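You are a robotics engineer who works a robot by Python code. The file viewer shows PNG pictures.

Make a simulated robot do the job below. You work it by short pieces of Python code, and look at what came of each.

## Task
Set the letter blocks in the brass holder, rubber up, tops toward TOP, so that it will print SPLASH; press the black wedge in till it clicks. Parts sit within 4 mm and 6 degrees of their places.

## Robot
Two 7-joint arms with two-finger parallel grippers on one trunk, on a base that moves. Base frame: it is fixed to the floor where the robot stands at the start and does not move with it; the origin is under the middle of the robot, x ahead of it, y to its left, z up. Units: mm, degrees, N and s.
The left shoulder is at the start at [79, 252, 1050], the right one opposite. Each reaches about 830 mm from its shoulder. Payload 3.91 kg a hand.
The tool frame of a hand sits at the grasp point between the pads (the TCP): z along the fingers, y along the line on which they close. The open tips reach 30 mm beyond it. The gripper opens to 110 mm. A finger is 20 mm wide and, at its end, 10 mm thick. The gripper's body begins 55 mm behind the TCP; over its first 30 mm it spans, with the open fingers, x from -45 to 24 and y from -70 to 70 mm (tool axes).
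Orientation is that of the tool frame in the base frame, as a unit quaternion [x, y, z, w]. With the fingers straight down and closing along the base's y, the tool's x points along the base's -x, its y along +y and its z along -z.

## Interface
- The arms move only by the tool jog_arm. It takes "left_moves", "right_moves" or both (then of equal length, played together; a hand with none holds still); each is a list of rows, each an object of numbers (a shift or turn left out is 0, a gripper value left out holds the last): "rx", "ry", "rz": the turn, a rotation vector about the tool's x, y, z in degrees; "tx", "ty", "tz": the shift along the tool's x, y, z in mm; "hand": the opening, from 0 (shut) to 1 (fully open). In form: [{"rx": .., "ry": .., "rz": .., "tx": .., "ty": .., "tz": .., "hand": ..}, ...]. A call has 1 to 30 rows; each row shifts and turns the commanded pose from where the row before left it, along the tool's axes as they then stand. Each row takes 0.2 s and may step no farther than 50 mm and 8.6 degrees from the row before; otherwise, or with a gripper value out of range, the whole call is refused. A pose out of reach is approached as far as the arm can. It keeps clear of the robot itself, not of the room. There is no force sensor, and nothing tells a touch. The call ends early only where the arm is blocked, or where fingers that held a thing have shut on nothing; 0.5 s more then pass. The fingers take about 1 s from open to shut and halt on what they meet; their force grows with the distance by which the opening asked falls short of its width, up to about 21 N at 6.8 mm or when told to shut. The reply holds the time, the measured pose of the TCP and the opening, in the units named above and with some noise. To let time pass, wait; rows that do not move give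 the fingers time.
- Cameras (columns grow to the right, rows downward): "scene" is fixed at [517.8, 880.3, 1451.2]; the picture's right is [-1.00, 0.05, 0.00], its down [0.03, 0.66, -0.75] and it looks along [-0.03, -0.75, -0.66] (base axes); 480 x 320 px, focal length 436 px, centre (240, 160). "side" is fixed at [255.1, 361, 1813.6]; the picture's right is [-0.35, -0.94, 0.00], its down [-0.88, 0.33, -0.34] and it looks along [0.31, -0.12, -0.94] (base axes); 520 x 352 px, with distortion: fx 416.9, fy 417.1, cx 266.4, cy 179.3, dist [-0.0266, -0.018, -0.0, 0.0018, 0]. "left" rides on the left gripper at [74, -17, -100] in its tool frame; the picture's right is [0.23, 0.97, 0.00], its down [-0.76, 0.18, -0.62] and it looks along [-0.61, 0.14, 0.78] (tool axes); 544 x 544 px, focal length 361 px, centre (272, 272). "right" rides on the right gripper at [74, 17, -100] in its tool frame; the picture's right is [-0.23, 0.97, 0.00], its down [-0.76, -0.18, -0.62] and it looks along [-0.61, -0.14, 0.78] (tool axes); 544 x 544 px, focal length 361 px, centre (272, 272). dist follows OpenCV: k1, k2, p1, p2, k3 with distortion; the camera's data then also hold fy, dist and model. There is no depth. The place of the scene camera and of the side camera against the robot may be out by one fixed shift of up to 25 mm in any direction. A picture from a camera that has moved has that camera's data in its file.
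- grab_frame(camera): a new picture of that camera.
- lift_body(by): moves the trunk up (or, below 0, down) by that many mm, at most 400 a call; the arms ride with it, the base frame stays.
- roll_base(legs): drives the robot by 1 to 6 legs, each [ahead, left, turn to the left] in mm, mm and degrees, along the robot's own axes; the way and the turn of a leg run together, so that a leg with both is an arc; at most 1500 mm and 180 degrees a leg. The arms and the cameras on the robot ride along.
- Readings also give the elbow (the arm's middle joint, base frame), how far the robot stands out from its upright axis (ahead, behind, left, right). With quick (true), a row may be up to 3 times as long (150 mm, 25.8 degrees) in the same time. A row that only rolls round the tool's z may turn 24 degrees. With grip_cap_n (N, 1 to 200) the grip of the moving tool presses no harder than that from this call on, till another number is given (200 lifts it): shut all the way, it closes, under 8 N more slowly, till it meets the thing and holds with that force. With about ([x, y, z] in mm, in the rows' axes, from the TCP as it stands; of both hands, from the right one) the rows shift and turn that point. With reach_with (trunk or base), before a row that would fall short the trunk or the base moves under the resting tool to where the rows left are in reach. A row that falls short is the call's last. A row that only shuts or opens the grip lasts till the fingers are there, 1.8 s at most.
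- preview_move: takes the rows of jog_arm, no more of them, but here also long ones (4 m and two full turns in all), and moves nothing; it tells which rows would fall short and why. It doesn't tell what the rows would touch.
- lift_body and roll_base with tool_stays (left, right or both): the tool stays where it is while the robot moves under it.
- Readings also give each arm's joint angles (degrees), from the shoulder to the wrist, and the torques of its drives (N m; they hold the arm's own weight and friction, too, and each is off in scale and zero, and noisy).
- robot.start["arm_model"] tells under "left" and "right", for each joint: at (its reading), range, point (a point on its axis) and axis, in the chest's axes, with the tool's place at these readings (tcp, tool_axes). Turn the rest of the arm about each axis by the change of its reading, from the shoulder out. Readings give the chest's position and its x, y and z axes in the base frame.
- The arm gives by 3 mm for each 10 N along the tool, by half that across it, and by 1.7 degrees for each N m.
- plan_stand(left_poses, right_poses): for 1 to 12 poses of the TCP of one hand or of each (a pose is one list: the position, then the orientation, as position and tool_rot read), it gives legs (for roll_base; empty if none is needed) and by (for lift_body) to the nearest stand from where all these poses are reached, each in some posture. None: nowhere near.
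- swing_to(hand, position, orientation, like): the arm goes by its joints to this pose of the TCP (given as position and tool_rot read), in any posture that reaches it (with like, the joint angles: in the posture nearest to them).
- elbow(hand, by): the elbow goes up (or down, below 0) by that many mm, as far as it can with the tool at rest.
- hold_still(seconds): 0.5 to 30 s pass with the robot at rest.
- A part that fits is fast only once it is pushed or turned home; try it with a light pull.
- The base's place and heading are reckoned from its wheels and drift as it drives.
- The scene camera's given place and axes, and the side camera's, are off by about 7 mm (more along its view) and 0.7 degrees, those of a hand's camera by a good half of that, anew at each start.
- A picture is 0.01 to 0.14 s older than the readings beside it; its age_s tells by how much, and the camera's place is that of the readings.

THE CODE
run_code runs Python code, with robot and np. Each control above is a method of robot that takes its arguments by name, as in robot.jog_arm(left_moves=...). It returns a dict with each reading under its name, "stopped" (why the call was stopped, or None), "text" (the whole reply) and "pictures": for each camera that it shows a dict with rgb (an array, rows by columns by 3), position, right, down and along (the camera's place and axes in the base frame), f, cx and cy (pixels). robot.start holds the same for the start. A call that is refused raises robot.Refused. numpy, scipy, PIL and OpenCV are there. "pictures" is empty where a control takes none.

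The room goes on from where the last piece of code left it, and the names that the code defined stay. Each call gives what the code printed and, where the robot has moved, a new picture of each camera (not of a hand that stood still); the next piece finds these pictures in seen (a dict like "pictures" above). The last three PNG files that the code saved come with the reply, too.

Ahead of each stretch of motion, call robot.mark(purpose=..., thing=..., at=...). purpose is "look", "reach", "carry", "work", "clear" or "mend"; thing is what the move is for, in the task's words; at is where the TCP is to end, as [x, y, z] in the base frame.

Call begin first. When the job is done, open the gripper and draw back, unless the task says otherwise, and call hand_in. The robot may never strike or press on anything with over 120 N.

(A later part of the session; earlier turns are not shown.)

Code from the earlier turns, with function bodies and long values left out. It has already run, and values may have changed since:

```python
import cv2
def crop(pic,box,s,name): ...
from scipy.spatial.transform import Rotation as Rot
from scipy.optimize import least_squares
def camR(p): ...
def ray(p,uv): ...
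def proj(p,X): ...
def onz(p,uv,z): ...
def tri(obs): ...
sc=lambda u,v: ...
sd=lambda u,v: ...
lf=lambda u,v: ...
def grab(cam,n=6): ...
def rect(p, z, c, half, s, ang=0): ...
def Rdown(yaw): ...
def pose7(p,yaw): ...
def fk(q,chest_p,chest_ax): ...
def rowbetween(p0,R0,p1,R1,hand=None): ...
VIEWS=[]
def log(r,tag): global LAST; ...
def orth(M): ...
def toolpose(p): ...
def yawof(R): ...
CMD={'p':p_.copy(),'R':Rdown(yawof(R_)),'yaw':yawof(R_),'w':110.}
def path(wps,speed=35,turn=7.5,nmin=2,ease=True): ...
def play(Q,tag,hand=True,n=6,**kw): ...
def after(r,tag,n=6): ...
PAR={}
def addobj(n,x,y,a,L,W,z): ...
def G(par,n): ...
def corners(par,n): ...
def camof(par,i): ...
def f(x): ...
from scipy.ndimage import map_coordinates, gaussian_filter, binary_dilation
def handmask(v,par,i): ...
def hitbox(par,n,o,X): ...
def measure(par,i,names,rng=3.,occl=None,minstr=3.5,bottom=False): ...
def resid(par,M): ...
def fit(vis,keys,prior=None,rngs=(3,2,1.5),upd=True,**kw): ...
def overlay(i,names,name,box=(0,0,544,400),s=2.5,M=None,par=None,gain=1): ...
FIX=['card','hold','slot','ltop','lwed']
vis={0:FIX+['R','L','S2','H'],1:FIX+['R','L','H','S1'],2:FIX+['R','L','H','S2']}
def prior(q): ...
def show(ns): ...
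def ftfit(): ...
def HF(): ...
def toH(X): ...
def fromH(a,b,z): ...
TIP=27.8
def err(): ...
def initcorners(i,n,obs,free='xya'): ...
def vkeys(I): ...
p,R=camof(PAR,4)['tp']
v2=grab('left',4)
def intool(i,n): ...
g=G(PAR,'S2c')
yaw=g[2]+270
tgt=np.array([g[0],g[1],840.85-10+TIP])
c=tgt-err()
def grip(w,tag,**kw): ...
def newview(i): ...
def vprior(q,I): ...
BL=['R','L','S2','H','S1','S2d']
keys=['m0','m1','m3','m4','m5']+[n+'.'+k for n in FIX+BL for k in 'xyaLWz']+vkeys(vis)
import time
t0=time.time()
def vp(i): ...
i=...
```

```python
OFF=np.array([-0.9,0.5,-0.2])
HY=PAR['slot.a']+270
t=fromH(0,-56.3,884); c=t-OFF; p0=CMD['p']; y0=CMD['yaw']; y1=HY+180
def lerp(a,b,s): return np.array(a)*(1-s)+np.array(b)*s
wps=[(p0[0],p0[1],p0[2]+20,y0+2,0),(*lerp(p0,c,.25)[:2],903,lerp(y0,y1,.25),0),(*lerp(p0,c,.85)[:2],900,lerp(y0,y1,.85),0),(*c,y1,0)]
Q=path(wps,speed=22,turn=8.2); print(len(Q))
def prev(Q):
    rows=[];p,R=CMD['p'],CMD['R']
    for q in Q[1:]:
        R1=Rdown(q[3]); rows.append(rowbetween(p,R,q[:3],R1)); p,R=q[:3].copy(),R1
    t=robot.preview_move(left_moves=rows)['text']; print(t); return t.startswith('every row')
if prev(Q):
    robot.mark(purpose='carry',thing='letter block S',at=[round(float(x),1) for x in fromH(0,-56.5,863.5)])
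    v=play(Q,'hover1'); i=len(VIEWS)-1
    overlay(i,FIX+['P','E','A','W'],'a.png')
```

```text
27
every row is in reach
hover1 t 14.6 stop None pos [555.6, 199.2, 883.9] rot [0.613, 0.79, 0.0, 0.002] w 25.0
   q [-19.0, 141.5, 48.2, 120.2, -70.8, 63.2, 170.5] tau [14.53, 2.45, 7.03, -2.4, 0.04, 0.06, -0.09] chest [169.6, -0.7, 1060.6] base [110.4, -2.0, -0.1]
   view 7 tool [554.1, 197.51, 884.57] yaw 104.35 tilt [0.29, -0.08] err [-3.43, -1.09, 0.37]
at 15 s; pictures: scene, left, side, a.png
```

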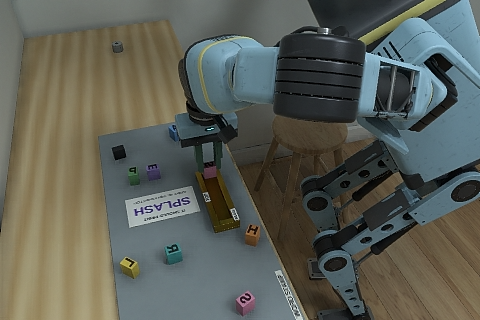

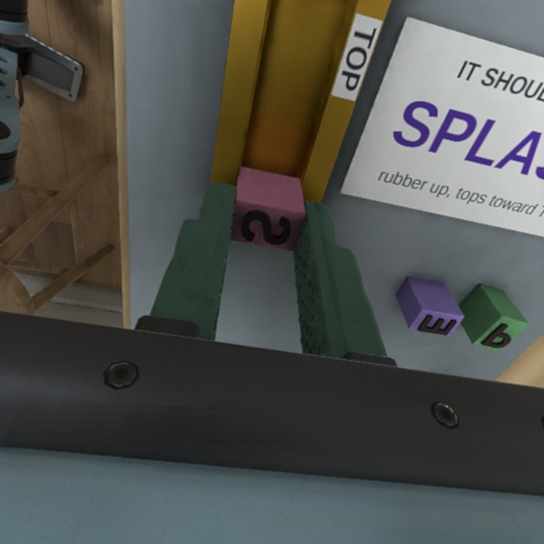

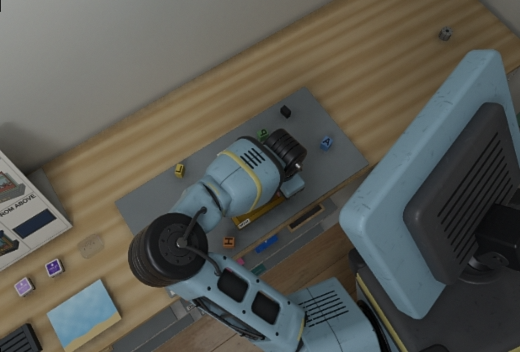

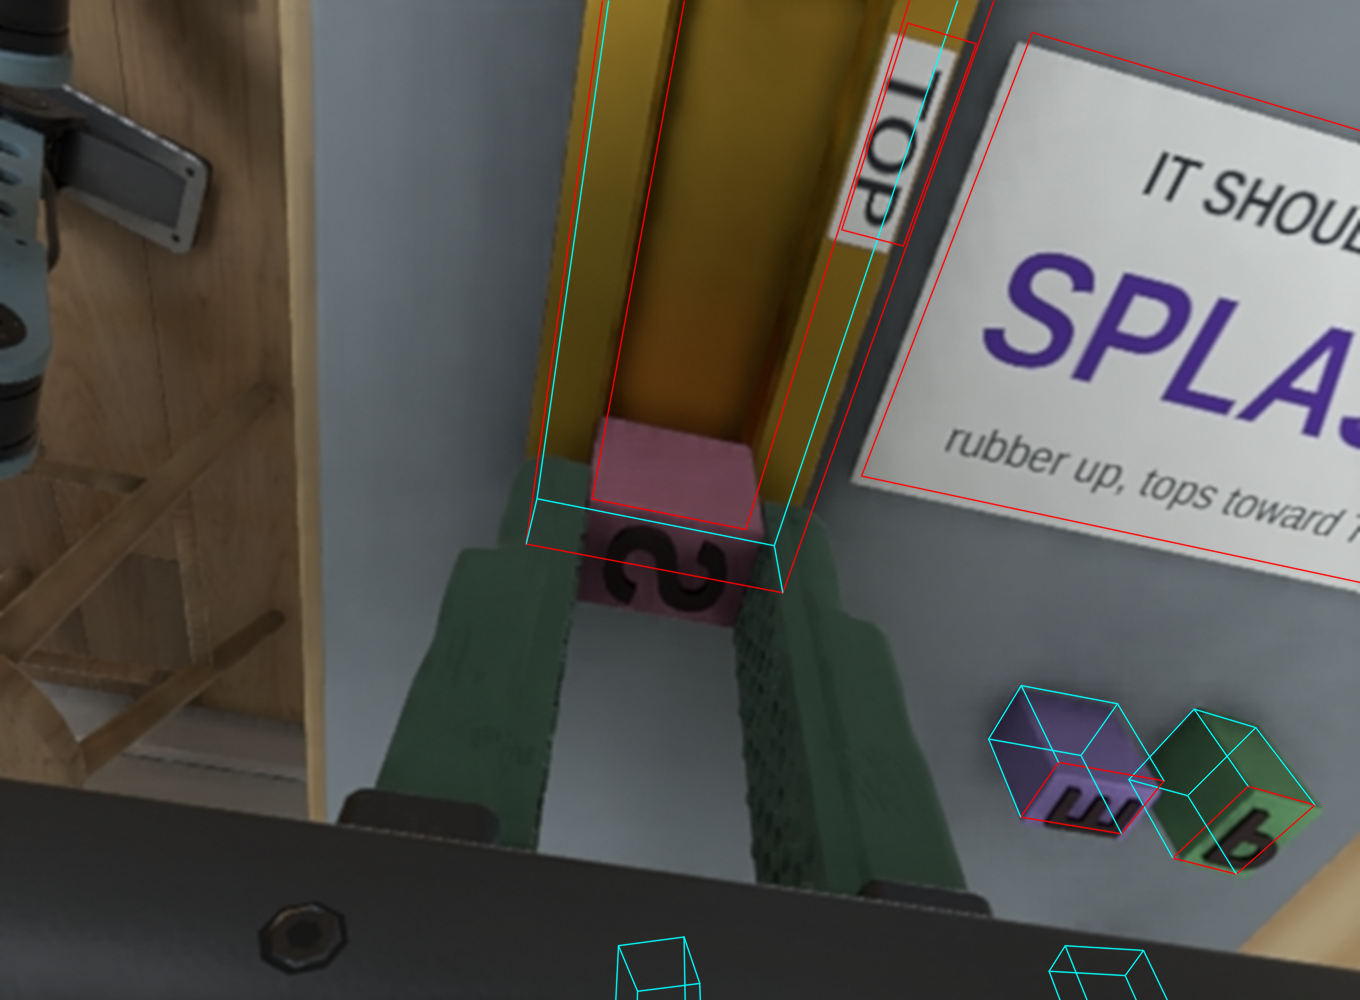

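```python
def zbot(par,n): return par[n+'.z']-par[n+'.h'] if n+'.h' in par else par['zmat']
def corners(par,n):
    x,y,a,L,W,z=G(par,n); a=np.radians(a); u=np.array([np.cos(a),np.sin(a),0]); l=np.array([-np.sin(a),np.cos(a),0])
    if n=='slot': z=par['hold.z']
    T=np.array([x,y,z])+np.array([1,1,-1,-1])[:,None]*(L/2*u)+np.array([-1,1,1,-1])[:,None]*(W/2*l)
    Bt=T.copy(); Bt[:,2]=zbot(par,n)
    Cn=np.vstack([T,Bt])
    if n+'.p' in par:
        c=np.array([x,y,z]); Cn=(Cn-c)@Rot.from_rotvec(np.radians(par[n+'.p'])*u+np.radians(par.get(n+'.r',0))*l).as_matrix().T+c
    return Cn
def hitbox(par,n,o,X):
    x,y,a,L,W,z=G(par,n); a=np.radians(a); Rb=np.array([[np.cos(a),np.sin(a),0],[-np.sin(a),np.cos(a),0],[0,0,1]]); zb=zbot(par,n)
    c=np.array([x,y,(z+zb)/2]); h=np.array([L/2,W/2,(z-zb)/2])-0.15
    if n+'.p' in par:
        Cn=corners(par,n); c=Cn.mean(0); Rb=np.array([(Cn[0]-Cn[3])/L,(Cn[1]-Cn[0])/W,(Cn[0]-Cn[4])/(z-zb)])
    o_=Rb@(o-c); d=(X-o)@Rb.T+1e-9
    t1=(-h-o_)/d;t2=(h-o_)/d; tn=np.minimum(t1,t2).max(1); tf=np.maximum(t1,t2).min(1)
    return (tn<tf)&(tn<0.999)&(tf>0)
def heldobj(i,name,src,off,dyaw=0):
    p,R=camof(PAR,i)['tp']; X=p+R@off; g=G(PAR,src)
    addobj(name,X[0],X[1],yawof(R)-270+dyaw,g[3],g[4],X[2]); PAR[name+'.h']=PAR[src+'.z']-zbot(PAR,src)
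def maskobj(i,name):
    m=np.zeros((544,544),np.uint8); cv2.fillConvexPoly(m,cv2.convexHull(proj(camof(PAR,i),corners(PAR,name)).astype(np.int32)),1)
    VIEWS[i]['mask']=binary_dilation(m,iterations=4)
def vprior(q,I,sp=0.6):
    r=[]
    for i in I:
        v=VIEWS[i]; d=np.array([q['v%d.%d'%(i,j)] for j in range(6)])
        if 'tp' not in v: v['tp']=toolpose(v)
        mid=(np.array(v['r']['left_position'])-v['tp'][0])/2
        r+=list((d[:3]-mid)/sp)+list(d[3:]/0.08)
    return r
def locate(i,names,rngs=(9,5,2,1.5),sp=1.5):
    newview(i); fit({i:names},vkeys([i]),lambda q:vprior(q,[i],sp),rngs=rngs); vp(i); vis[i]=list(names)
newview(7); heldobj(7,'h7','S2d',np.array([-0.3,0,19.07])); maskobj(7,'h7')
locate(7,FIX)
overlay(7,FIX,'a.png')
BL=['R','L','S2','H','S1','S2d']; PAR['H.W']=21;PAR['H.x']=477;PAR['H.y']=355.8
keys=['m0','m1','m3','m4','m5']+[n+'.'+k for n in FIX+BL for k in 'xyaLWz']+vkeys(vis)
par,M=fit(vis,keys,lambda q:np.r_[prior(q),vprior(q,vis),(q['S2d.W']-q['S2.W'])*10],rngs=(2,1.5))
show(FIX+BL); PAR['zmat']=PAR['card.z']-0.4
for i in vis: vp(i)
ftfit()
crop(VIEWS[7],(190,0,410,260),5,'b.png')
```

```text
n 222 median |r| 0.12
7 hover1 [555.9  199.45 883.88] yaw 104.46 tilt [ 0.21 -0.06] -cmd [-1.63  0.85 -0.32] d [ 1.8   1.95 -0.69  0.02  0.07  0.11]
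n 3047 median |r| 0.12
mount [-4.56  2.95  3.18 -0.4   0.06  0.19]
card [652.66 258.65  14.25 140.37  75.38 812.44]
hold [542.33 252.76  14.27  51.04 157.67 830.31]
slot [542.02 253.26  14.31  29.36 134.51 822.  ]
ltop [561.76 257.56  14.05   9.93  26.24 830.69]
lwed [507.47 308.13  13.81  10.27  33.09 830.48]
R [621.19 389.15 198.11  25.68  18.78 839.95]
L [694.64 414.48 -31.02  25.62  16.3  839.95]
S2 [643.65 318.33  21.13  25.77  17.61 839.96]
H [477.04 355.93  68.28  25.71  20.78 839.99]
S1 [500.11 493.61  35.93  25.69  16.29 839.95]
S2d [650.84 335.2   25.58  25.74  17.58 839.96]
0 roll [ 364.81  261.23 1139.28] yaw 180.16 tilt [ 0.05 -0.04] -cmd  d [-0.48  0.44  0.26 -0.01 -0.02 -0.04]
1 way1 [ 490.84  289.87 1043.86] yaw 231.56 tilt [0.24 0.01] -cmd [-0.67  0.64 -0.39] d [-0.09  0.53 -0.24  0.06  0.03 -0.05]
2 hoverS2 [636.4  322.65 934.71] yaw 290.96 tilt [-0.   -0.06] -cmd [-0.6   0.65 -0.29] d [ 0.35  0.03 -0.45 -0.02 -0.02  0.01]
3 atS2 [643.37 317.65 859.61] yaw 291.45 tilt [ 0.04 -0.1 ] -cmd [-0.96 -0.12 -0.5 ] d [ 0.93 -0.86 -0.27  0.02  0.03 -0.01]
4 atS2b [648.21 327.05 858.38] yaw 294.48 tilt [ 0.06 -0.14] -cmd [-0.89  0.52 -0.47] d [ 0.05 -1.18 -0.25 -0.   -0.03  0.03]
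5 atS2c [652.1  335.53 859.2 ] yaw 295.90 tilt [ 0.03 -0.18] -cmd [-1.06  0.92  0.33] d [-1.19 -0.71 -0.74 -0.02 -0.04  0.03]
6 gripS2 [651.85 335.38 859.12] yaw 295.91 tilt [0.04 0.33] -cmd [-1.31  0.76  0.24] d [-0.06  0.83 -0.8  -0.03  0.02 -0.08]
7 hover1 [554.86 198.53 884.  ] yaw 104.43 tilt [ 0.26 -0.08] -cmd [-2.67 -0.07 -0.2 ] d [ 0.76  1.02 -0.56 -0.    0.03  0.08]
xn xf y z dw [ 9.42 -9.56  0.22 27.93  1.45] [-0.23  0.03  0.3  -0.01 -0.23 -0.16  0.15 -0.17  0.13  0.14 -0.1  -0.52  0.28 -0.08 -0.23  0.3  -0.1   0.47  0.72]
at 15 s; pictures: a.png, b.png
```

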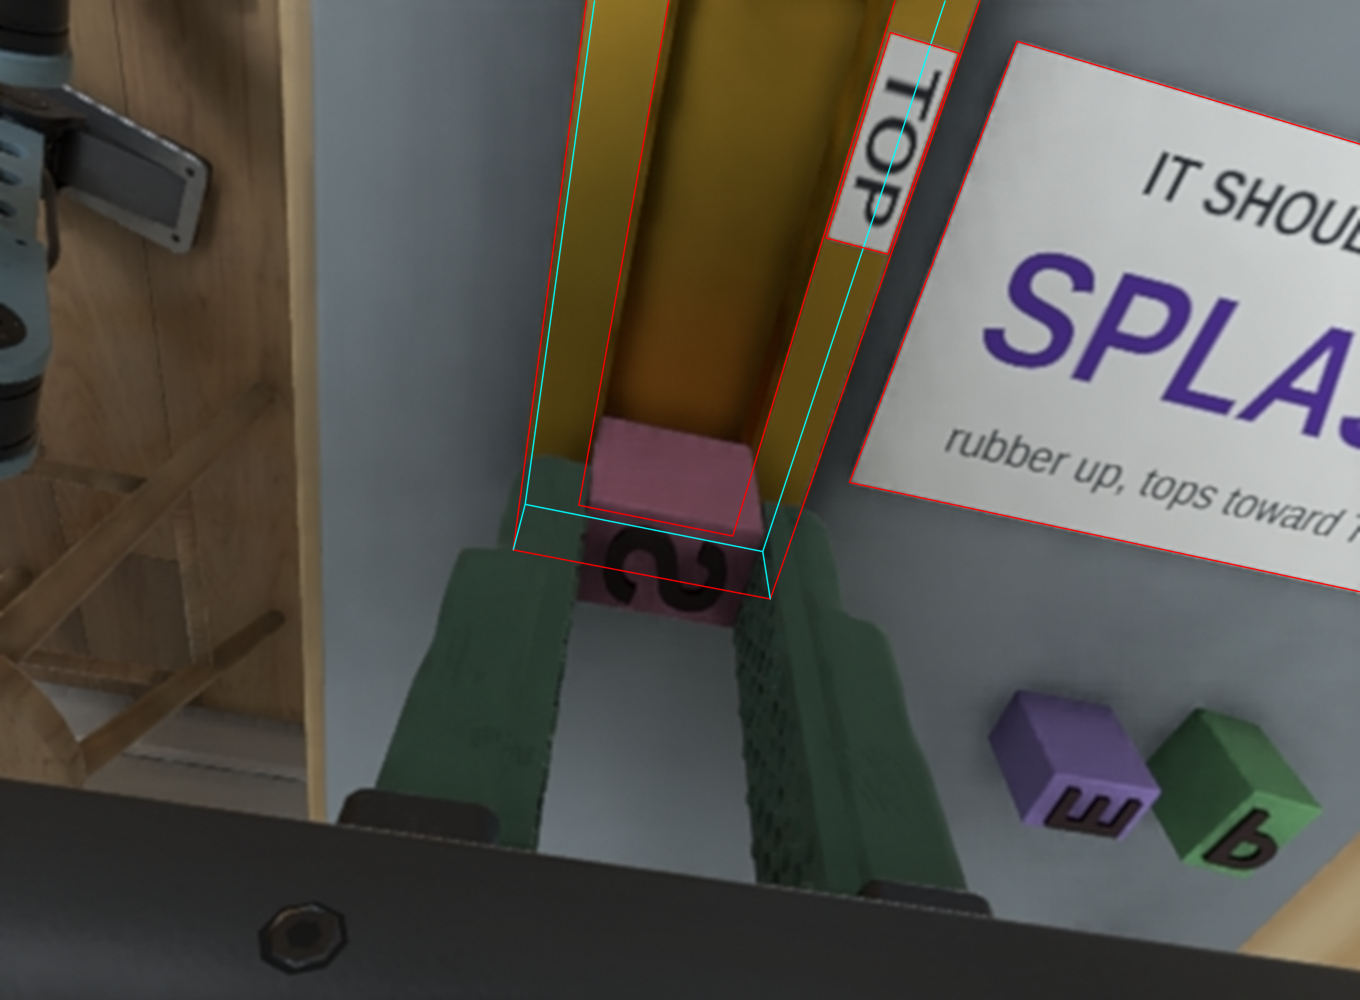

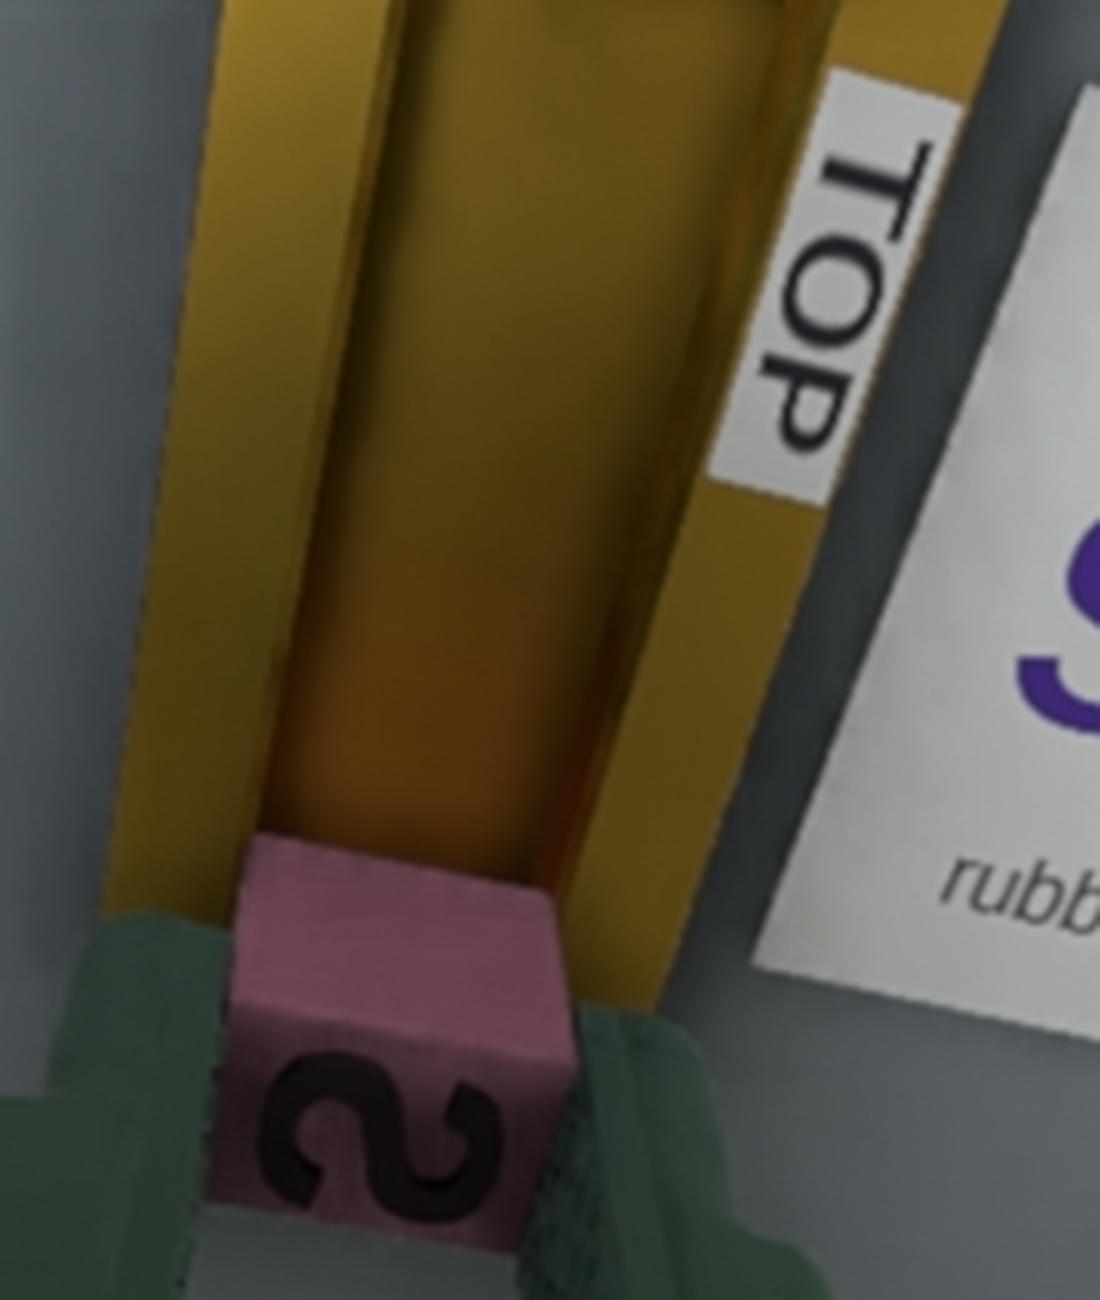

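```python
_handmask=handmask
def fitheld(i,n,rngs=(4,2,1.5),free='xyazp',sz=0.3,minstr=2):
    global handmask
    PAR.setdefault(n+'.p',0.); z0=PAR[n+'.z']; mk=VIEWS[i].pop('mask',None)
    handmask=lambda v,par,i: np.zeros((544,544),bool)
    try: fit({i:[n]},[n+'.'+k for k in free],lambda q:[(q[n+'.z']-z0)/sz,q[n+'.p']/1.],rngs=rngs,bottom=True,minstr=minstr)
    finally: handmask=_handmask
    maskobj(i,n); rep(n); print('   in tool',intool(i,n))
def rep(n):
    Cn=corners(PAR,n); print(n,'top',toH(Cn[:4].mean(0)),'bottom',toH(Cn[4:].mean(0)),'ang %.2f'%((PAR[n+'.a']-PAR['slot.a']+90)%180-90),'L,W %.2f %.2f'%(PAR[n+'.L'],PAR[n+'.W']),'pitch %.2f'%PAR.get(n+'.p',0))
heldobj(7,'h7','S2d',np.array([-0.3,0,19.2])); fitheld(7,'h7')
PAR['P.z']=PAR['E.z']=PAR['A.z']=PAR['R.z']; PAR['P.L']=PAR['E.L']=PAR['A.L']=25.7
fit({7:['P','E'],0:['P','E']},[n+'.'+k for n in 'PE' for k in 'xyaW'],rngs=(6,4,2,1.5),bottom=True); show(['P','E'])
overlay(7,['h7','P','E','slot'],'a.png',box=(190,130,544,380),s=4)
# cross profile of the channel at rim height
cam=camof(PAR,7)
for a in np.arange(-16,-11,0.25):
    uv=proj(cam,[fromH(a,b,PAR['hold.z']) for b in np.linspace(-25,10,20)])-0.5
    print(a,[int(map_coordinates(cam['rgb'][...,c].astype(float),[uv[:,1],uv[:,0]],order=1).mean()) for c in range(3)],end='; ')
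print(toH(cam['position']))
```

```text
n 129 median |r| 0.19
h7 top [ -0.86 -56.17 864.73] bottom [ -0.87 -55.31 836.83] ang 0.72 L,W 25.74 17.58 pitch -1.77
   in tool (array([ 0.08,  0.16, 19.27]), np.float64(0.6049236161648963))
n 241 median |r| 0.29
mount [-4.56  2.95  3.18 -0.4   0.06  0.19]
P [716.84 181.53 -81.38  25.7   19.19 839.95]
E [676.08 172.24  14.92  25.7   16.45 839.95]
-16.0 [94, 76, 23]; -15.75 [94, 76, 23]; -15.5 [94, 76, 24]; -15.25 [94, 76, 24]; -15.0 [93, 75, 24]; -14.75 [87, 69, 20]; -14.5 [78, 60, 14]; -14.25 [73, 55, 12]; -14.0 [71, 53, 13]; -13.75 [68, 51, 13]; -13.5 [59, 43, 9]; -13.25 [46, 32, 3]; -13.0 [37, 24, 0]; -12.75 [35, 24, 0]; -12.5 [36, 25, 2]; -12.25 [38, 27, 3]; -12.0 [40, 28, 4]; -11.75 [43, 31, 4]; -11.5 [46, 34, 5]; -11.25 [50, 37, 7]; [-15.77  13.45 980.6 ]
at 15 s; pictures: a.png
```

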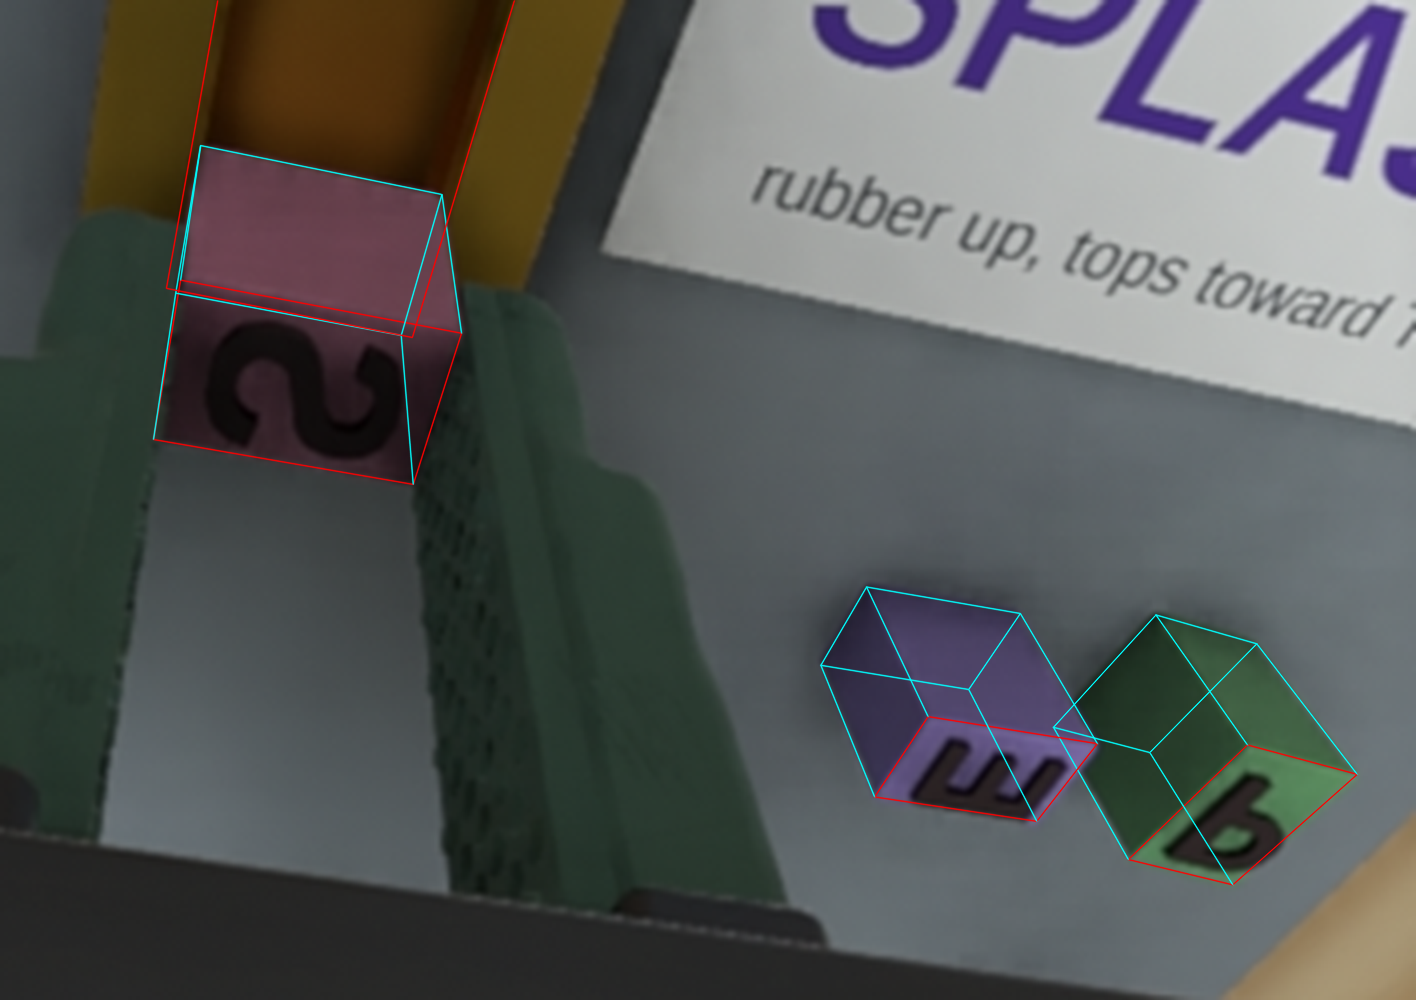

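```python
o,U,Lv=HF()
c=CMD['p']+0.87*U-0.7*Lv; y1=CMD['yaw']-0.6; z0=CMD['p'][2]; z1=z0-(884.0-864.4)
Q=path([(c[0],c[1],z0-4,y1,0),(*(c-0.4*Lv)[:2],z1,y1,0)],speed=4.5); print(Q)
if prev(Q):
    v=play(Q,'down1'); i=len(VIEWS)-1
    newview(i); heldobj(i,'h','S2d',np.array([0.08,0.16,19.27]),0.6); maskobj(i,'h'); locate(i,FIX+['E','P'])
    heldobj(i,'h','S2d',np.array([0.08,0.16,19.27]),0.6); PAR['h.p']=-1.7; fitheld(i,'h')
    overlay(i,FIX+['P','E','h'],'a.png')
    crop(grab('scene',4),(175,130,255,210),12,'b.png')
```

```text
[[557.53 198.6  884.2  464.52   0.  ]
 [558.34 198.26 881.66 464.04   0.  ]
 [558.59 198.   876.95 463.92   0.  ]
 [558.63 197.85 872.17 463.92   0.  ]
 [558.64 197.76 867.31 463.92   0.  ]
 [558.65 197.75 864.6  463.92   0.  ]]
every row is in reach
down1 t 15.9 stop None pos [556.0, 197.6, 865.7] rot [0.617, 0.787, 0.002, 0.001] w 25.0
   q [-21.0, 142.4, 46.9, 120.0, -73.0, 60.9, 170.9] tau [13.0, 2.42, 6.57, -2.14, -0.1, -0.02, -0.1] chest [169.5, -0.6, 1060.6] base [110.4, -2.0, -0.1]
   view 8 tool [557.73, 196.31, 865.87] yaw 103.82 tilt [0.2, -0.12] err [-0.91, -1.44, 1.27]
n 378 median |r| 0.18
8 down1 [556.19 197.99 865.06] yaw 103.86 tilt [ 0.28 -0.07] -cmd [-2.45  0.24  0.46] d [-1.54  1.68 -0.81  0.05 -0.08  0.05]
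n 120 median |r| 0.34
h top [  0.36 -57.37 845.66] bottom [  0.37 -56.25 817.76] ang -0.28 L,W 25.74 17.58 pitch -2.30
   in tool (array([-0.26,  0.21, 19.41]), np.float64(0.16871954915482945))
at 16 s; pictures: scene, left, side, a.png, b.png
```

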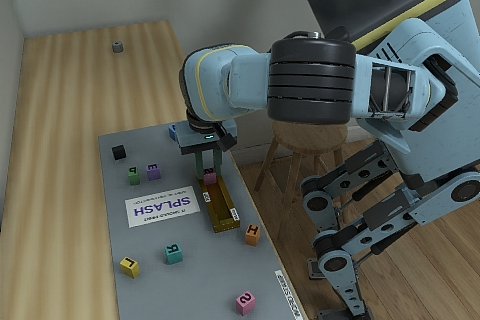

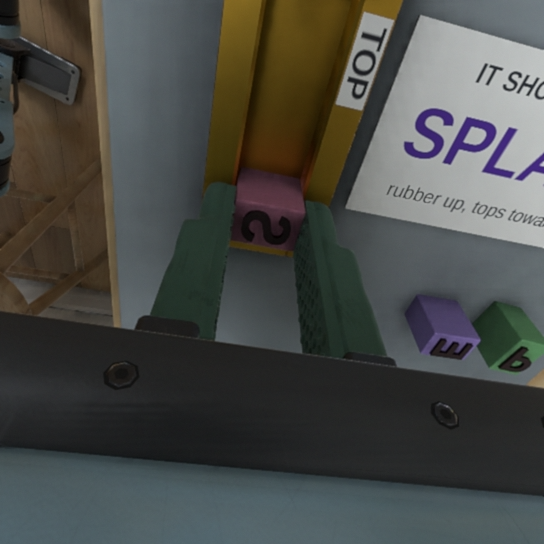

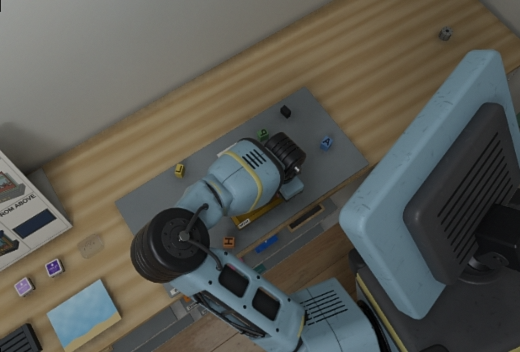

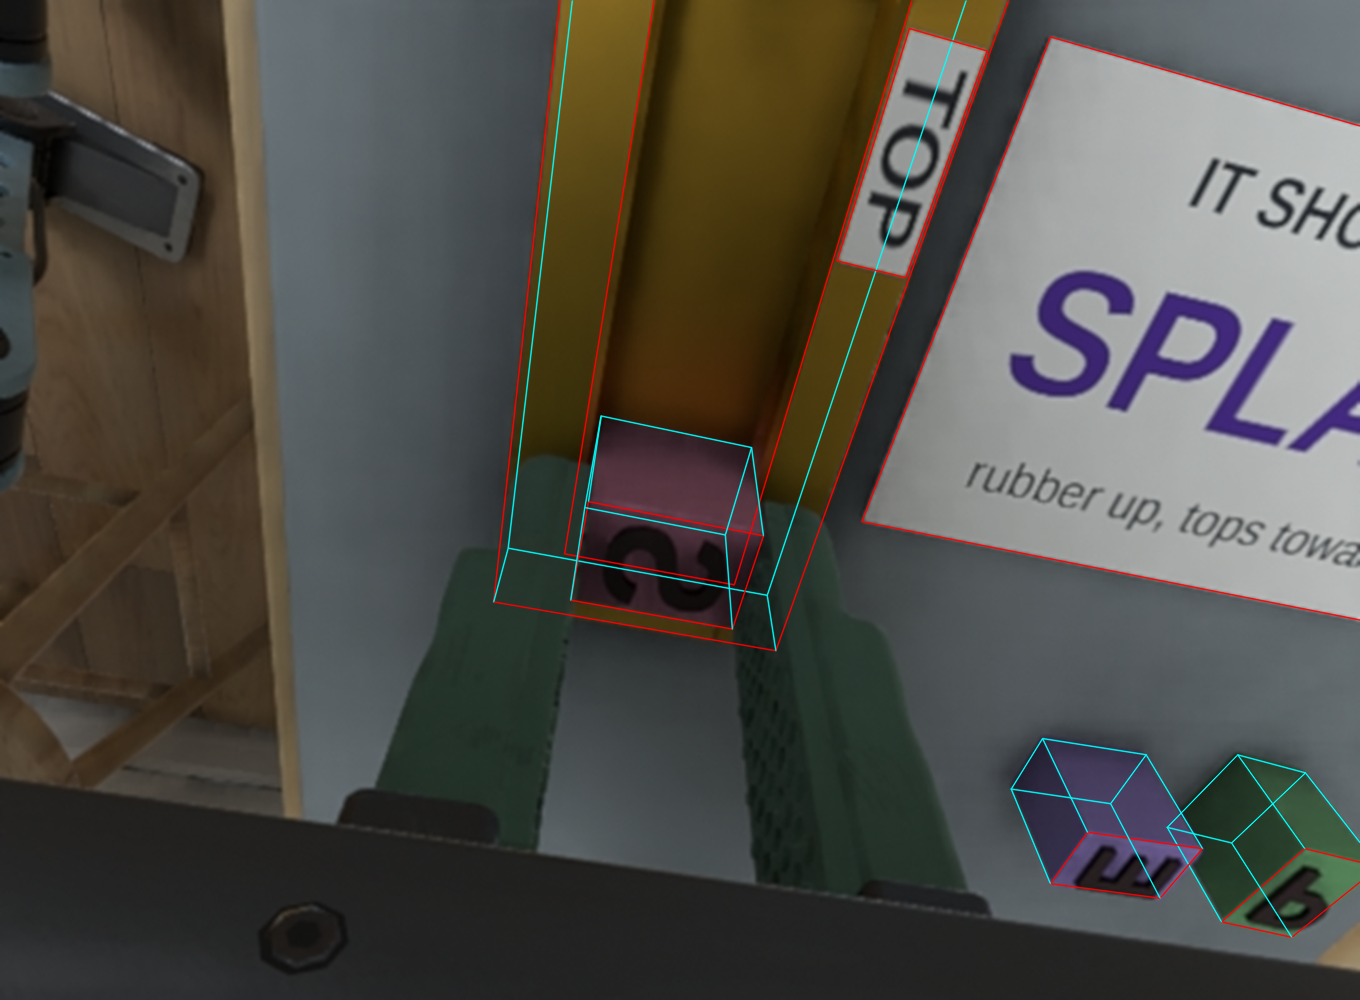

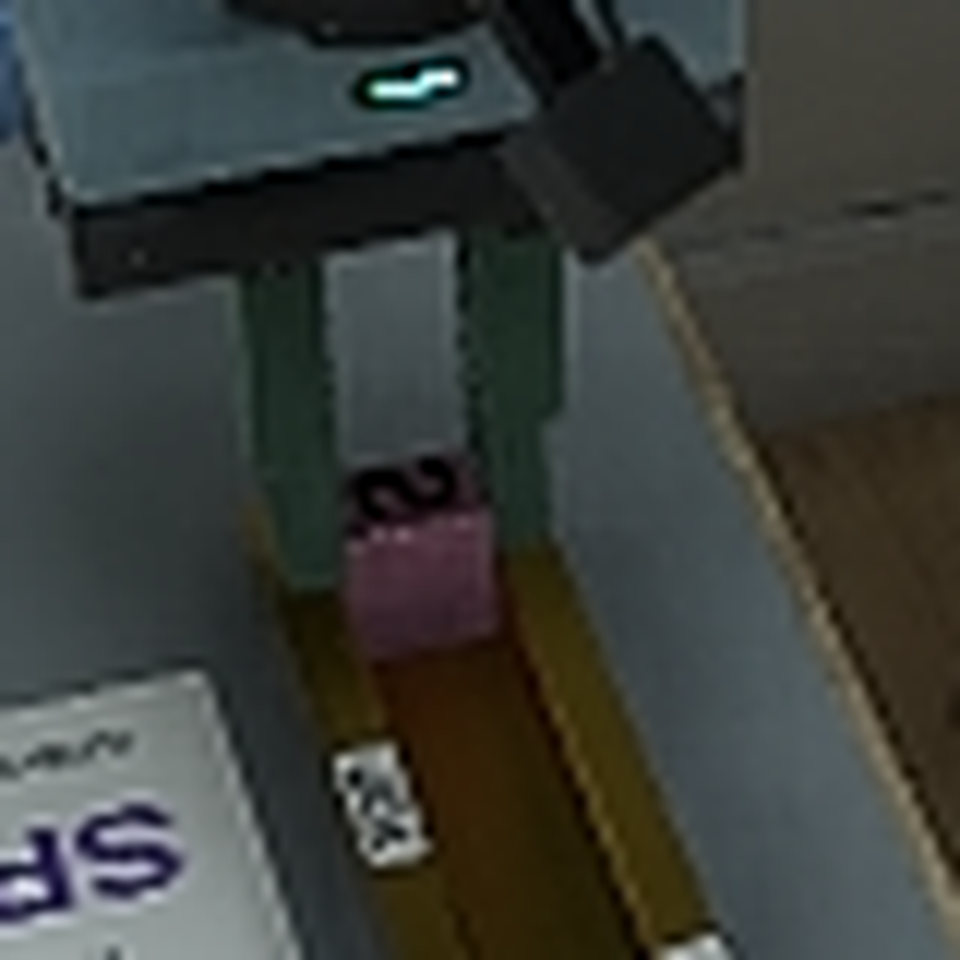

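```python
def mk(purpose,thing,at): robot.mark(purpose=purpose,thing=thing,at=[round(float(x),1) for x in at])
def picktarget(n,yaw,side,face=12.,depth=9.5):
    g=G(PAR,n); xo=side*(face-g[4]/2)
    return np.array([g[0],g[1],g[5]-depth+TIP])-Rdown(yaw)@np.array([xo,0.18,0])
def topick(n,yaw,side,w=44,hover=27):
    t=picktarget(n,yaw,side); c=t-OFF; p0=CMD['p'];y0=CMD['yaw']
    wps=[(p0[0],p0[1],p0[2]+19,y0,CMD['w']),(*lerp(p0,c,.2)[:2],900,lerp(y0,yaw,.2),w),(*lerp(p0,c,.85)[:2],899,lerp(y0,yaw,.85),w),(c[0],c[1],c[2]+hover,yaw,w)]
    return t,path(wps,speed=20,turn=8.2)
# preview the whole rest with the hand set this way round
def prevlong(L):
    rows=[];p,R=CMD['p'],CMD['R']
    for q in L:
        R1=Rdown(q[3]); rows.append(rowbetween(p,R,np.array(q[:3]),R1)); p,R=np.array(q[:3]),R1
    print(robot.preview_move(left_moves=rows)['text'])
L_=[(*CMD['p'][:2],900,464)]
for n,b,yw in [('P',-39,368.6),('L',-21,419),('A',-3,399),('S1',17,486),('H',36,338),('W',56,471)]:
    g=G(PAR,n); L_+=[(g[0],g[1],900,yw),(g[0],g[1],858,yw),(*fromH(0,b,900),464.3),(*fromH(0,b,863),464.3)]
prevlong(L_)
yaw=PAR['P.a']+450; 
mk('clear','letter block S',CMD['p']+[0,0,20])
grip(37,'rel1')
t,Q=topick('P',yaw,-1); print(Q)
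if prev(Q):
    mk('reach','letter block P',t)
    v=play(Q,'hoverP'); i=len(VIEWS)-1
    addobj('s1',*G(PAR,'h')); PAR['s1.h']=PAR['h.h']
    overlay(i,FIX+['P','E','s1','W','A'],'a.png')
```

```text
left hand would fall short: row 2, 3, 4, 10, 11, 12, 22, 23, 24 (row 2: joint 2 at its end (1 is at the shoulder); short by 25.0 mm and 15.0 degrees; another posture of the arm reaches the last pose; with reach_with the robot looks for a place from which the rows are in reach)
rel1 t 16.4 stop None pos [556.4, 198.1, 864.0] rot [0.617, 0.787, 0.001, 0.001] w 37.0
   q [-21.0, 142.3, 46.7, 120.0, -73.1, 60.8, 170.9] tau [14.41, 1.68, 6.85, -1.54, -0.11, -0.01, -0.01] chest [169.8, -0.5, 1060.6] base [110.4, -2.0, -0.1]
   view 9 tool [557.0, 196.95, 864.32] yaw 103.80 tilt [0.14, -0.04] err [-1.65, -0.8, -0.28]
[[558.65 197.75 864.6  463.92  37.  ]
 [558.65 197.75 874.61 463.92  37.  ]
 [559.41 197.68 886.47 463.47  37.24]
 [568.7  196.74 894.07 457.98  39.96]
 [582.77 195.33 898.98 449.68  43.16]
 [594.8  194.13 900.   442.57  44.  ]
 [605.65 193.04 899.99 436.17  44.  ]
 [616.5  191.95 899.96 429.77  44.  ]
 [627.34 190.87 899.92 423.37  44.  ]
 [638.19 189.78 899.85 416.96  44.  ]
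 [649.04 188.69 899.76 410.56  44.  ]
 [659.89 187.6  899.64 404.16  44.  ]
 [670.73 186.52 899.49 397.75  44.  ]
 [681.58 185.43 899.3  391.35  44.  ]
 [692.43 184.34 899.08 384.95  44.  ]
 [703.27 183.25 896.93 378.55  44.  ]
 [714.12 182.17 889.73 372.14  44.  ]
 [720.09 181.57 885.45 368.62  44.  ]]
left hand would fall short: row 15, 16, 17 (row 15: joint 2 at its end (1 is at the shoulder); short by 10.0 mm and 6.0 degrees; another posture of the arm reaches the last pose; with reach_with the robot looks for a place from which the rows are in reach)
at 16 s; pictures: scene, left, side
```

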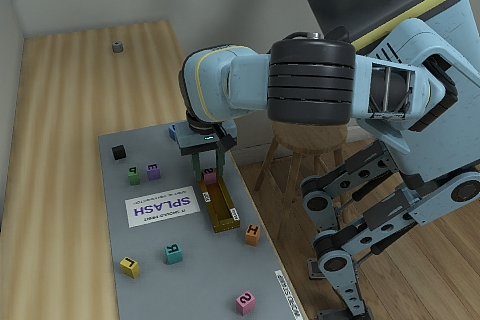

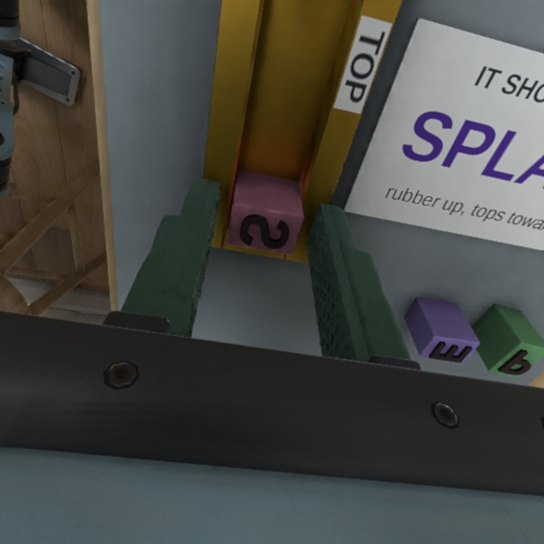

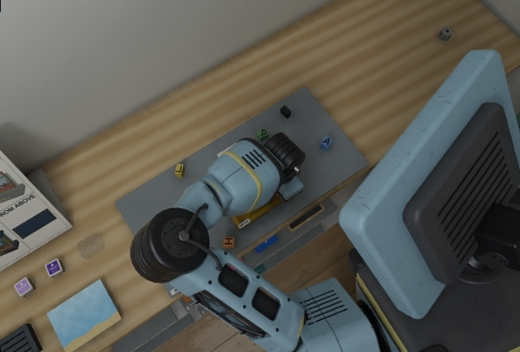

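```python
newview(9); addobj('s1',*G(PAR,'h')); PAR['s1.h']=PAR['h.h']; maskobj(9,'s1'); locate(9,FIX+['E','P']); VIEWS[9].pop('mask')
fit({9:['s1']},['s1.'+k for k in 'xya'],rngs=(3,2,1.5),occl=['s1']); rep('s1'); maskobj(9,'s1')
def xform(L,fw,lf,th):
    b=np.array([110.4,-2]); a=np.radians(th); Rz=np.array([[np.cos(a),np.sin(a)],[-np.sin(a),np.cos(a)]])
    return [(*(b+Rz@(np.array(q[:2])-b-[fw,lf])),q[2],q[3]-th) for q in L]
def plan(mode):
    L_=[(*CMD['p'][:2],900,464)]
    if mode==284: L_.append((640,190,900,326))
    for n,b,yw in [('P',-39,368.6),('L',-21,419),('A',-3,399),('S1',17,486),('H',36,338),('W',56,471)]:
        if mode==284 and n!='H': yw-=180
        g=G(PAR,n); L_+=[(g[0],g[1],900,yw),(g[0],g[1],858,yw),(*fromH(0,b,900),mode),(*fromH(0,b,863),mode)]
    return L_
for cand in [(0,0,-12),(0,0,-16),(-20,0,-20),(-40,0,-25),(-70,0,-25),(-80,0,-30)]:
    for mode in (464,284):
        print(cand,mode,end=': '); prevlong(xform(plan(mode),*cand))
print(LAST['left_elbow'])
```

```text
n 366 median |r| 0.17
9 rel1 [556.49 198.95 863.85] yaw 103.85 tilt [0.24 0.  ] -cmd [-2.15  1.19 -0.75] d [-0.51  1.99 -0.47  0.04 -0.1   0.05]
n 99 median |r| 0.41
s1 top [  0.38 -57.59 845.66] bottom [  0.38 -57.59 817.74] ang 0.27 L,W 25.74 17.58 pitch 0.00
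(0, 0, -12) 464: every row is in reach
(0, 0, -12) 284: every row is in reach
(0, 0, -16) 464: every row is in reach
(0, 0, -16) 284: every row is in reach
(-20, 0, -20) 464: every row is in reach
(-20, 0, -20) 284: every row is in reach
(-40, 0, -25) 464: every row is in reach
(-40, 0, -25) 284: every row is in reach
(-70, 0, -25) 464: every row is in reach
(-70, 0, -25) 284: every row is in reach
(-80, 0, -30) 464: every row is in reach
(-80, 0, -30) 284: every row is in reach
[420.4, 439.0, 1193.4]
at 16 s; pictures: scene, side
```

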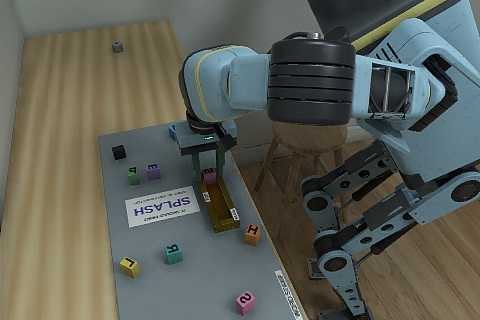

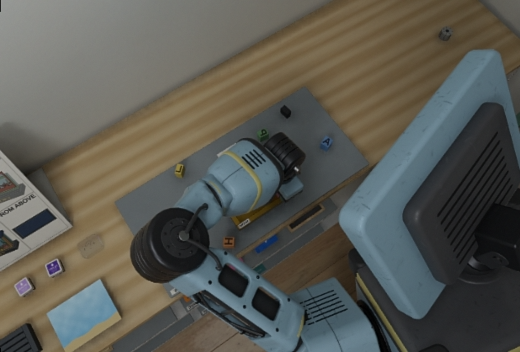

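```python
def ik(p,yaw,q0,ez):
    Rt=Rdown(yaw)
    def f(q):
        t,R,e=fk(q,np.array(LAST['chest position']),LAST['chest axes'])
        return np.r_[t-p,200*Rot.from_matrix(Rt.T@R).as_rotvec(),(e[2]-ez)*0.1]
    s=least_squares(f,q0); return s.x,s.cost
for cand in [(0,0,-16),(-20,0,-20),(-50,0,-25),(-70,0,-25),(-80,0,-30)]:
    print(cand); L0=plan(464); L1=xform(L0,*cand)
    for k,nm in [(2,'P'),(4,'pP'),(6,'L'),(10,'A'),(14,'S'),(16,'pS'),(18,'H'),(22,'W'),(24,'pW')]:
        q=np.array(LAST['left_joint angles']); q[6]+=L1[k][3]-464
        print('  ',nm,*[np.round(ik(np.array(L1[k][:3]),L1[k][3],q,ez)[0]) for ez in (1190,1120)])
```

```text
(0, 0, -16)
   P [-18. 137.  31.  98. -63.  60.  58.] [-34. 126.  58.  98. -78.  75.  63.]
   pP [  6. 120.  17. 136. -80.  63. 175.] [-11. 108.  39. 136. -85.  77. 177.]
   L [ 188.   59. -184.   94.  -60.   60.   76.] [  5. 105.  15.  94. -77.  75.  83.]
   A [-25. 149.  48. 108. -69.  60. 116.] [-40. 141.  68. 108. -81.  76. 121.]
   S [ 74. 127. -67. 121. -75.  61. 138.] [-82.  58. 102. 121. -83.  76. 141.]
   pS [ 27. 116.  -6. 138. -80.  63. 165.] [ 30. 103.  -2. 138. -85.  77. 167.]
   H [-112.   57.  127.  143.  -83.   62.   22.] [-88.  64. 112. 143. -87.  76.  23.]
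   W [-25. 153.  33.  83. -51.  59. 156.] [-39. 142.  61.  83. -74.  75. 166.]
   pW [ 43. 116. -24. 138. -80.  63. 158.] [ 242.   76. -215.  138.  -85.   77.  159.]
(-20, 0, -20)
   P [-15. 133.  26.  97. -62.  60.  55.] [-31. 122.  54.  97. -78.  75.  61.]
   pP [ 15. 118.   7. 135. -79.  62. 172.] [  5. 104.  22. 135. -85.  77. 174.]
   L [ 14. 120. -12.  91. -58.  60.  73.] [ 558.   76. -539.   91.  -76.   75.   80.]
   A [-23. 144.  44. 108. -69.  60. 115.] [-39. 136.  66. 108. -81.  76. 119.]
   S [ 77. 129. -72. 119. -74.  61. 136.] [-80.  55. 100. 119. -83.  76. 139.]
   pS [ 37. 116. -18. 136. -80.  63. 162.] [ 232.   77. -205.  136.  -85.   77.  164.]
   H [-107.   55.  120.  141.  -83.   62.   19.] [-83.  60. 107. 141. -87.  76.  21.]
   W [-23. 149.  29.  82. -50.  59. 155.] [-38. 137.  59.  82. -73.  75. 164.]
   pW [ 232.   62. -214.  136.  -80.   63.  155.] [-104.   73.  130.  136.  -85.   77.  157.]
(-50, 0, -25)
   P [-11. 130.  19.  94. -60.  60.  51.] [-26. 117.  48.  94. -77.  75.  58.]
   pP [ 27. 116.  -8. 132. -78.  62. 168.] [ 32. 103.  -5. 132. -85.  77. 170.]
   L [ 18. 119. -21.  86. -54.  59.  69.] [-148.   76.  165.   86.  -75.   75.   77.]
   A [-20. 139.  39. 107. -68.  60. 112.] [-36. 130.  62. 107. -80.  76. 116.]
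   S [ 79. 131. -76. 114. -72.  61. 133.] [102. 128. -83. 114. -82.  76. 137.]
   pS [ 229.   63. -212.  133.  -79.   62.  158.] [-108.   74.  134.  133.  -85.   77.  160.]
   H [-102.   52.  114.  137.  -81.   62.   16.] [-80.  56. 103. 137. -86.  76.  17.]
   W [-22. 145.  23.  79. -47.  59. 150.] [-36. 132.  55.  79. -72.  75. 160.]
   pW [-120.   60.  135.  133.  -79.   62.  151.] [-94.  69. 119. 133. -85.  77. 153.]
(-70, 0, -25)
   P [-13. 133.  19.  89. -56.  59.  47.] [-28. 119.  49.  89. -75.  75.  55.]
   pP [ 23. 117.  -4. 128. -77.  62. 165.] [ 203.   77. -176.  128.  -84.   77.  168.]
   L [ 10. 121. -17.  81. -49.  59.  65.] [ 17. 104.  -2.  81. -73.  75.  74.]
   A [-21. 141.  38. 102. -65.  60. 107.] [-36. 131.  62. 102. -79.  75. 113.]
   S [ 76. 128. -73. 111. -70.  61. 133.] [100. 125. -81. 111. -81.  76. 137.]
   pS [ 43. 117. -27. 129. -77.  62. 156.] [-116.   75.  141.  129.  -84.   77.  159.]
   H [-106.   54.  118.  134.  -80.   61.   15.] [-83.  59. 105. 134. -86.  76.  17.]
   W [-23. 150.  18.  73. -37.  58. 143.] [-37. 135.  54.  73. -69.  74. 156.]
   pW [-125.   61.  140.  129.  -77.   62.  149.] [-99.  71. 124. 129. -84.  77. 152.]
(-80, 0, -30)
   P [ -6. 127.  11.  90. -57.  60.  47.] [-20. 113.  40.  90. -76.  75.  54.]
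   pP [ 39. 116. -23. 129. -77.  62. 163.] [-122.   76.  148.  129.  -84.   77.  166.]
   L [ 21. 119. -30.  81. -48.  59.  63.] [ 44. 104. -29.  81. -73.  75.  72.]
   A [-16. 134.  32. 105. -67.  60. 108.] [-32. 123.  57. 105. -80.  75. 113.]
   S [ 81. 133. -80. 110. -69.  61. 130.] [103. 131. -85. 110. -81.  76. 134.]
   pS [-122.   61.  137.  130.  -78.   62.  154.] [-96.  70. 121. 130. -84.  77. 156.]
   H [ 81. 132. -71. 133. -80.  61.  12.] [-78.  52. 100. 133. -85.  76.  14.]
   W [-20. 142.  16.  76. -42.  58. 145.] [-34. 127.  51.  76. -71.  75. 157.]
   pW [-113.   58.  126.  129.  -77.   62.  146.] [-88.  64. 111. 129. -84.  77. 149.]
at 16 s; pictures: none, as the robot has not moved
```

```python
p0=CMD['p']; y0=CMD['yaw']
mk('clear','letter block S',[p0[0]+22,p0[1]-2,908])
Q=path([(p0[0],p0[1],p0[2]+20,y0,37),(p0[0]+24,p0[1]-2,908,y0-12,44)],speed=18,turn=8.2)
if prev(Q):
    v=play(Q,'up1'); i=len(VIEWS)-1
    if LAST['stopped'] is None:
        mk('reach','letter block P',t)
        r=robot.roll_base(legs=[[-52,-12,-26]],tool_stays='left'); print(r['text'])
        v=after(r,'turned'); i=len(VIEWS)-1
        overlay(i,FIX+['P','E','s1'],'a.png')
```

```text
every row is in reach
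up1 t 17.4 stop None pos [581.3, 194.8, 908.4] rot [0.697, 0.718, -0.001, 0.001] w 44.1
   q [-19.8, 142.4, 51.8, 113.8, -67.4, 67.7, 153.4] tau [14.66, 2.41, 7.35, -2.26, -0.12, -0.07, 0.01] chest [169.9, -0.5, 1060.9] base [110.4, -2.0, -0.1]
   view 10 tool [582.04, 194.65, 907.76] yaw 91.75 tilt [0.11, -0.18] err [-0.6, -1.1, -0.24]
time: 21.7
left_position: [582.2, 190.4, 908.6]
left_tool_rot: [0.701, 0.713, -0.001, 0.002]
left_gripper_width: 44.1
left_joint angles: [2.6, 97.7, 35.8, 125.4, -81.6, 90.1, 157.1]
left_joint torques: [7.7, 10.79, 7.94, -0.89, 0.0, -0.03, -0.05]
left_elbow: [431.8, 459.9, 1094.4]
right_position: [213.0, -446.6, 1075.6]
right_tool_rot: [0.231, 0.973, 0.0, -0.001]
right_gripper_width: 110.0
right_joint angles: [29.0, 119.0, 33.9, 125.1, -49.8, 94.2, -133.4]
right_joint torques: [7.15, 10.19, 5.18, -3.94, -0.08, -0.04, 0.13]
right_elbow: [-79.5, -528.3, 1224.9]
trunk travel left (down, up): [-313.0, 202.0]
robot x, y, heading: [52.5, 2.7, -26.6]
stands out: [448.0, 314.0, 652.0, 614.0]
chest position: [109.8, -26.1, 1061.2]
chest axes: [[0.7505, -0.3757, -0.5437], [0.4475, 0.8943, -0.0003], [0.4863, -0.243, 0.8393]]
turned t 21.7 stop None pos [582.2, 190.4, 908.6] rot [0.701, 0.713, -0.001, 0.002] w 44.1
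   q [2.6, 97.7, 35.8, 125.4, -81.6, 90.1, 157.1] tau [7.7, 10.79, 7.94, -0.89, 0.0, -0.03, -0.05] chest [109.8, -26.1, 1061.2] base [52.5, 2.7, -26.6]
   view 11 tool [582.54, 189.78, 908.2] yaw 91.01 tilt [0.08, -0.37] err [-0.11, -5.98, 0.2]
at 22 s; pictures: scene, right, left, side, a.png
```

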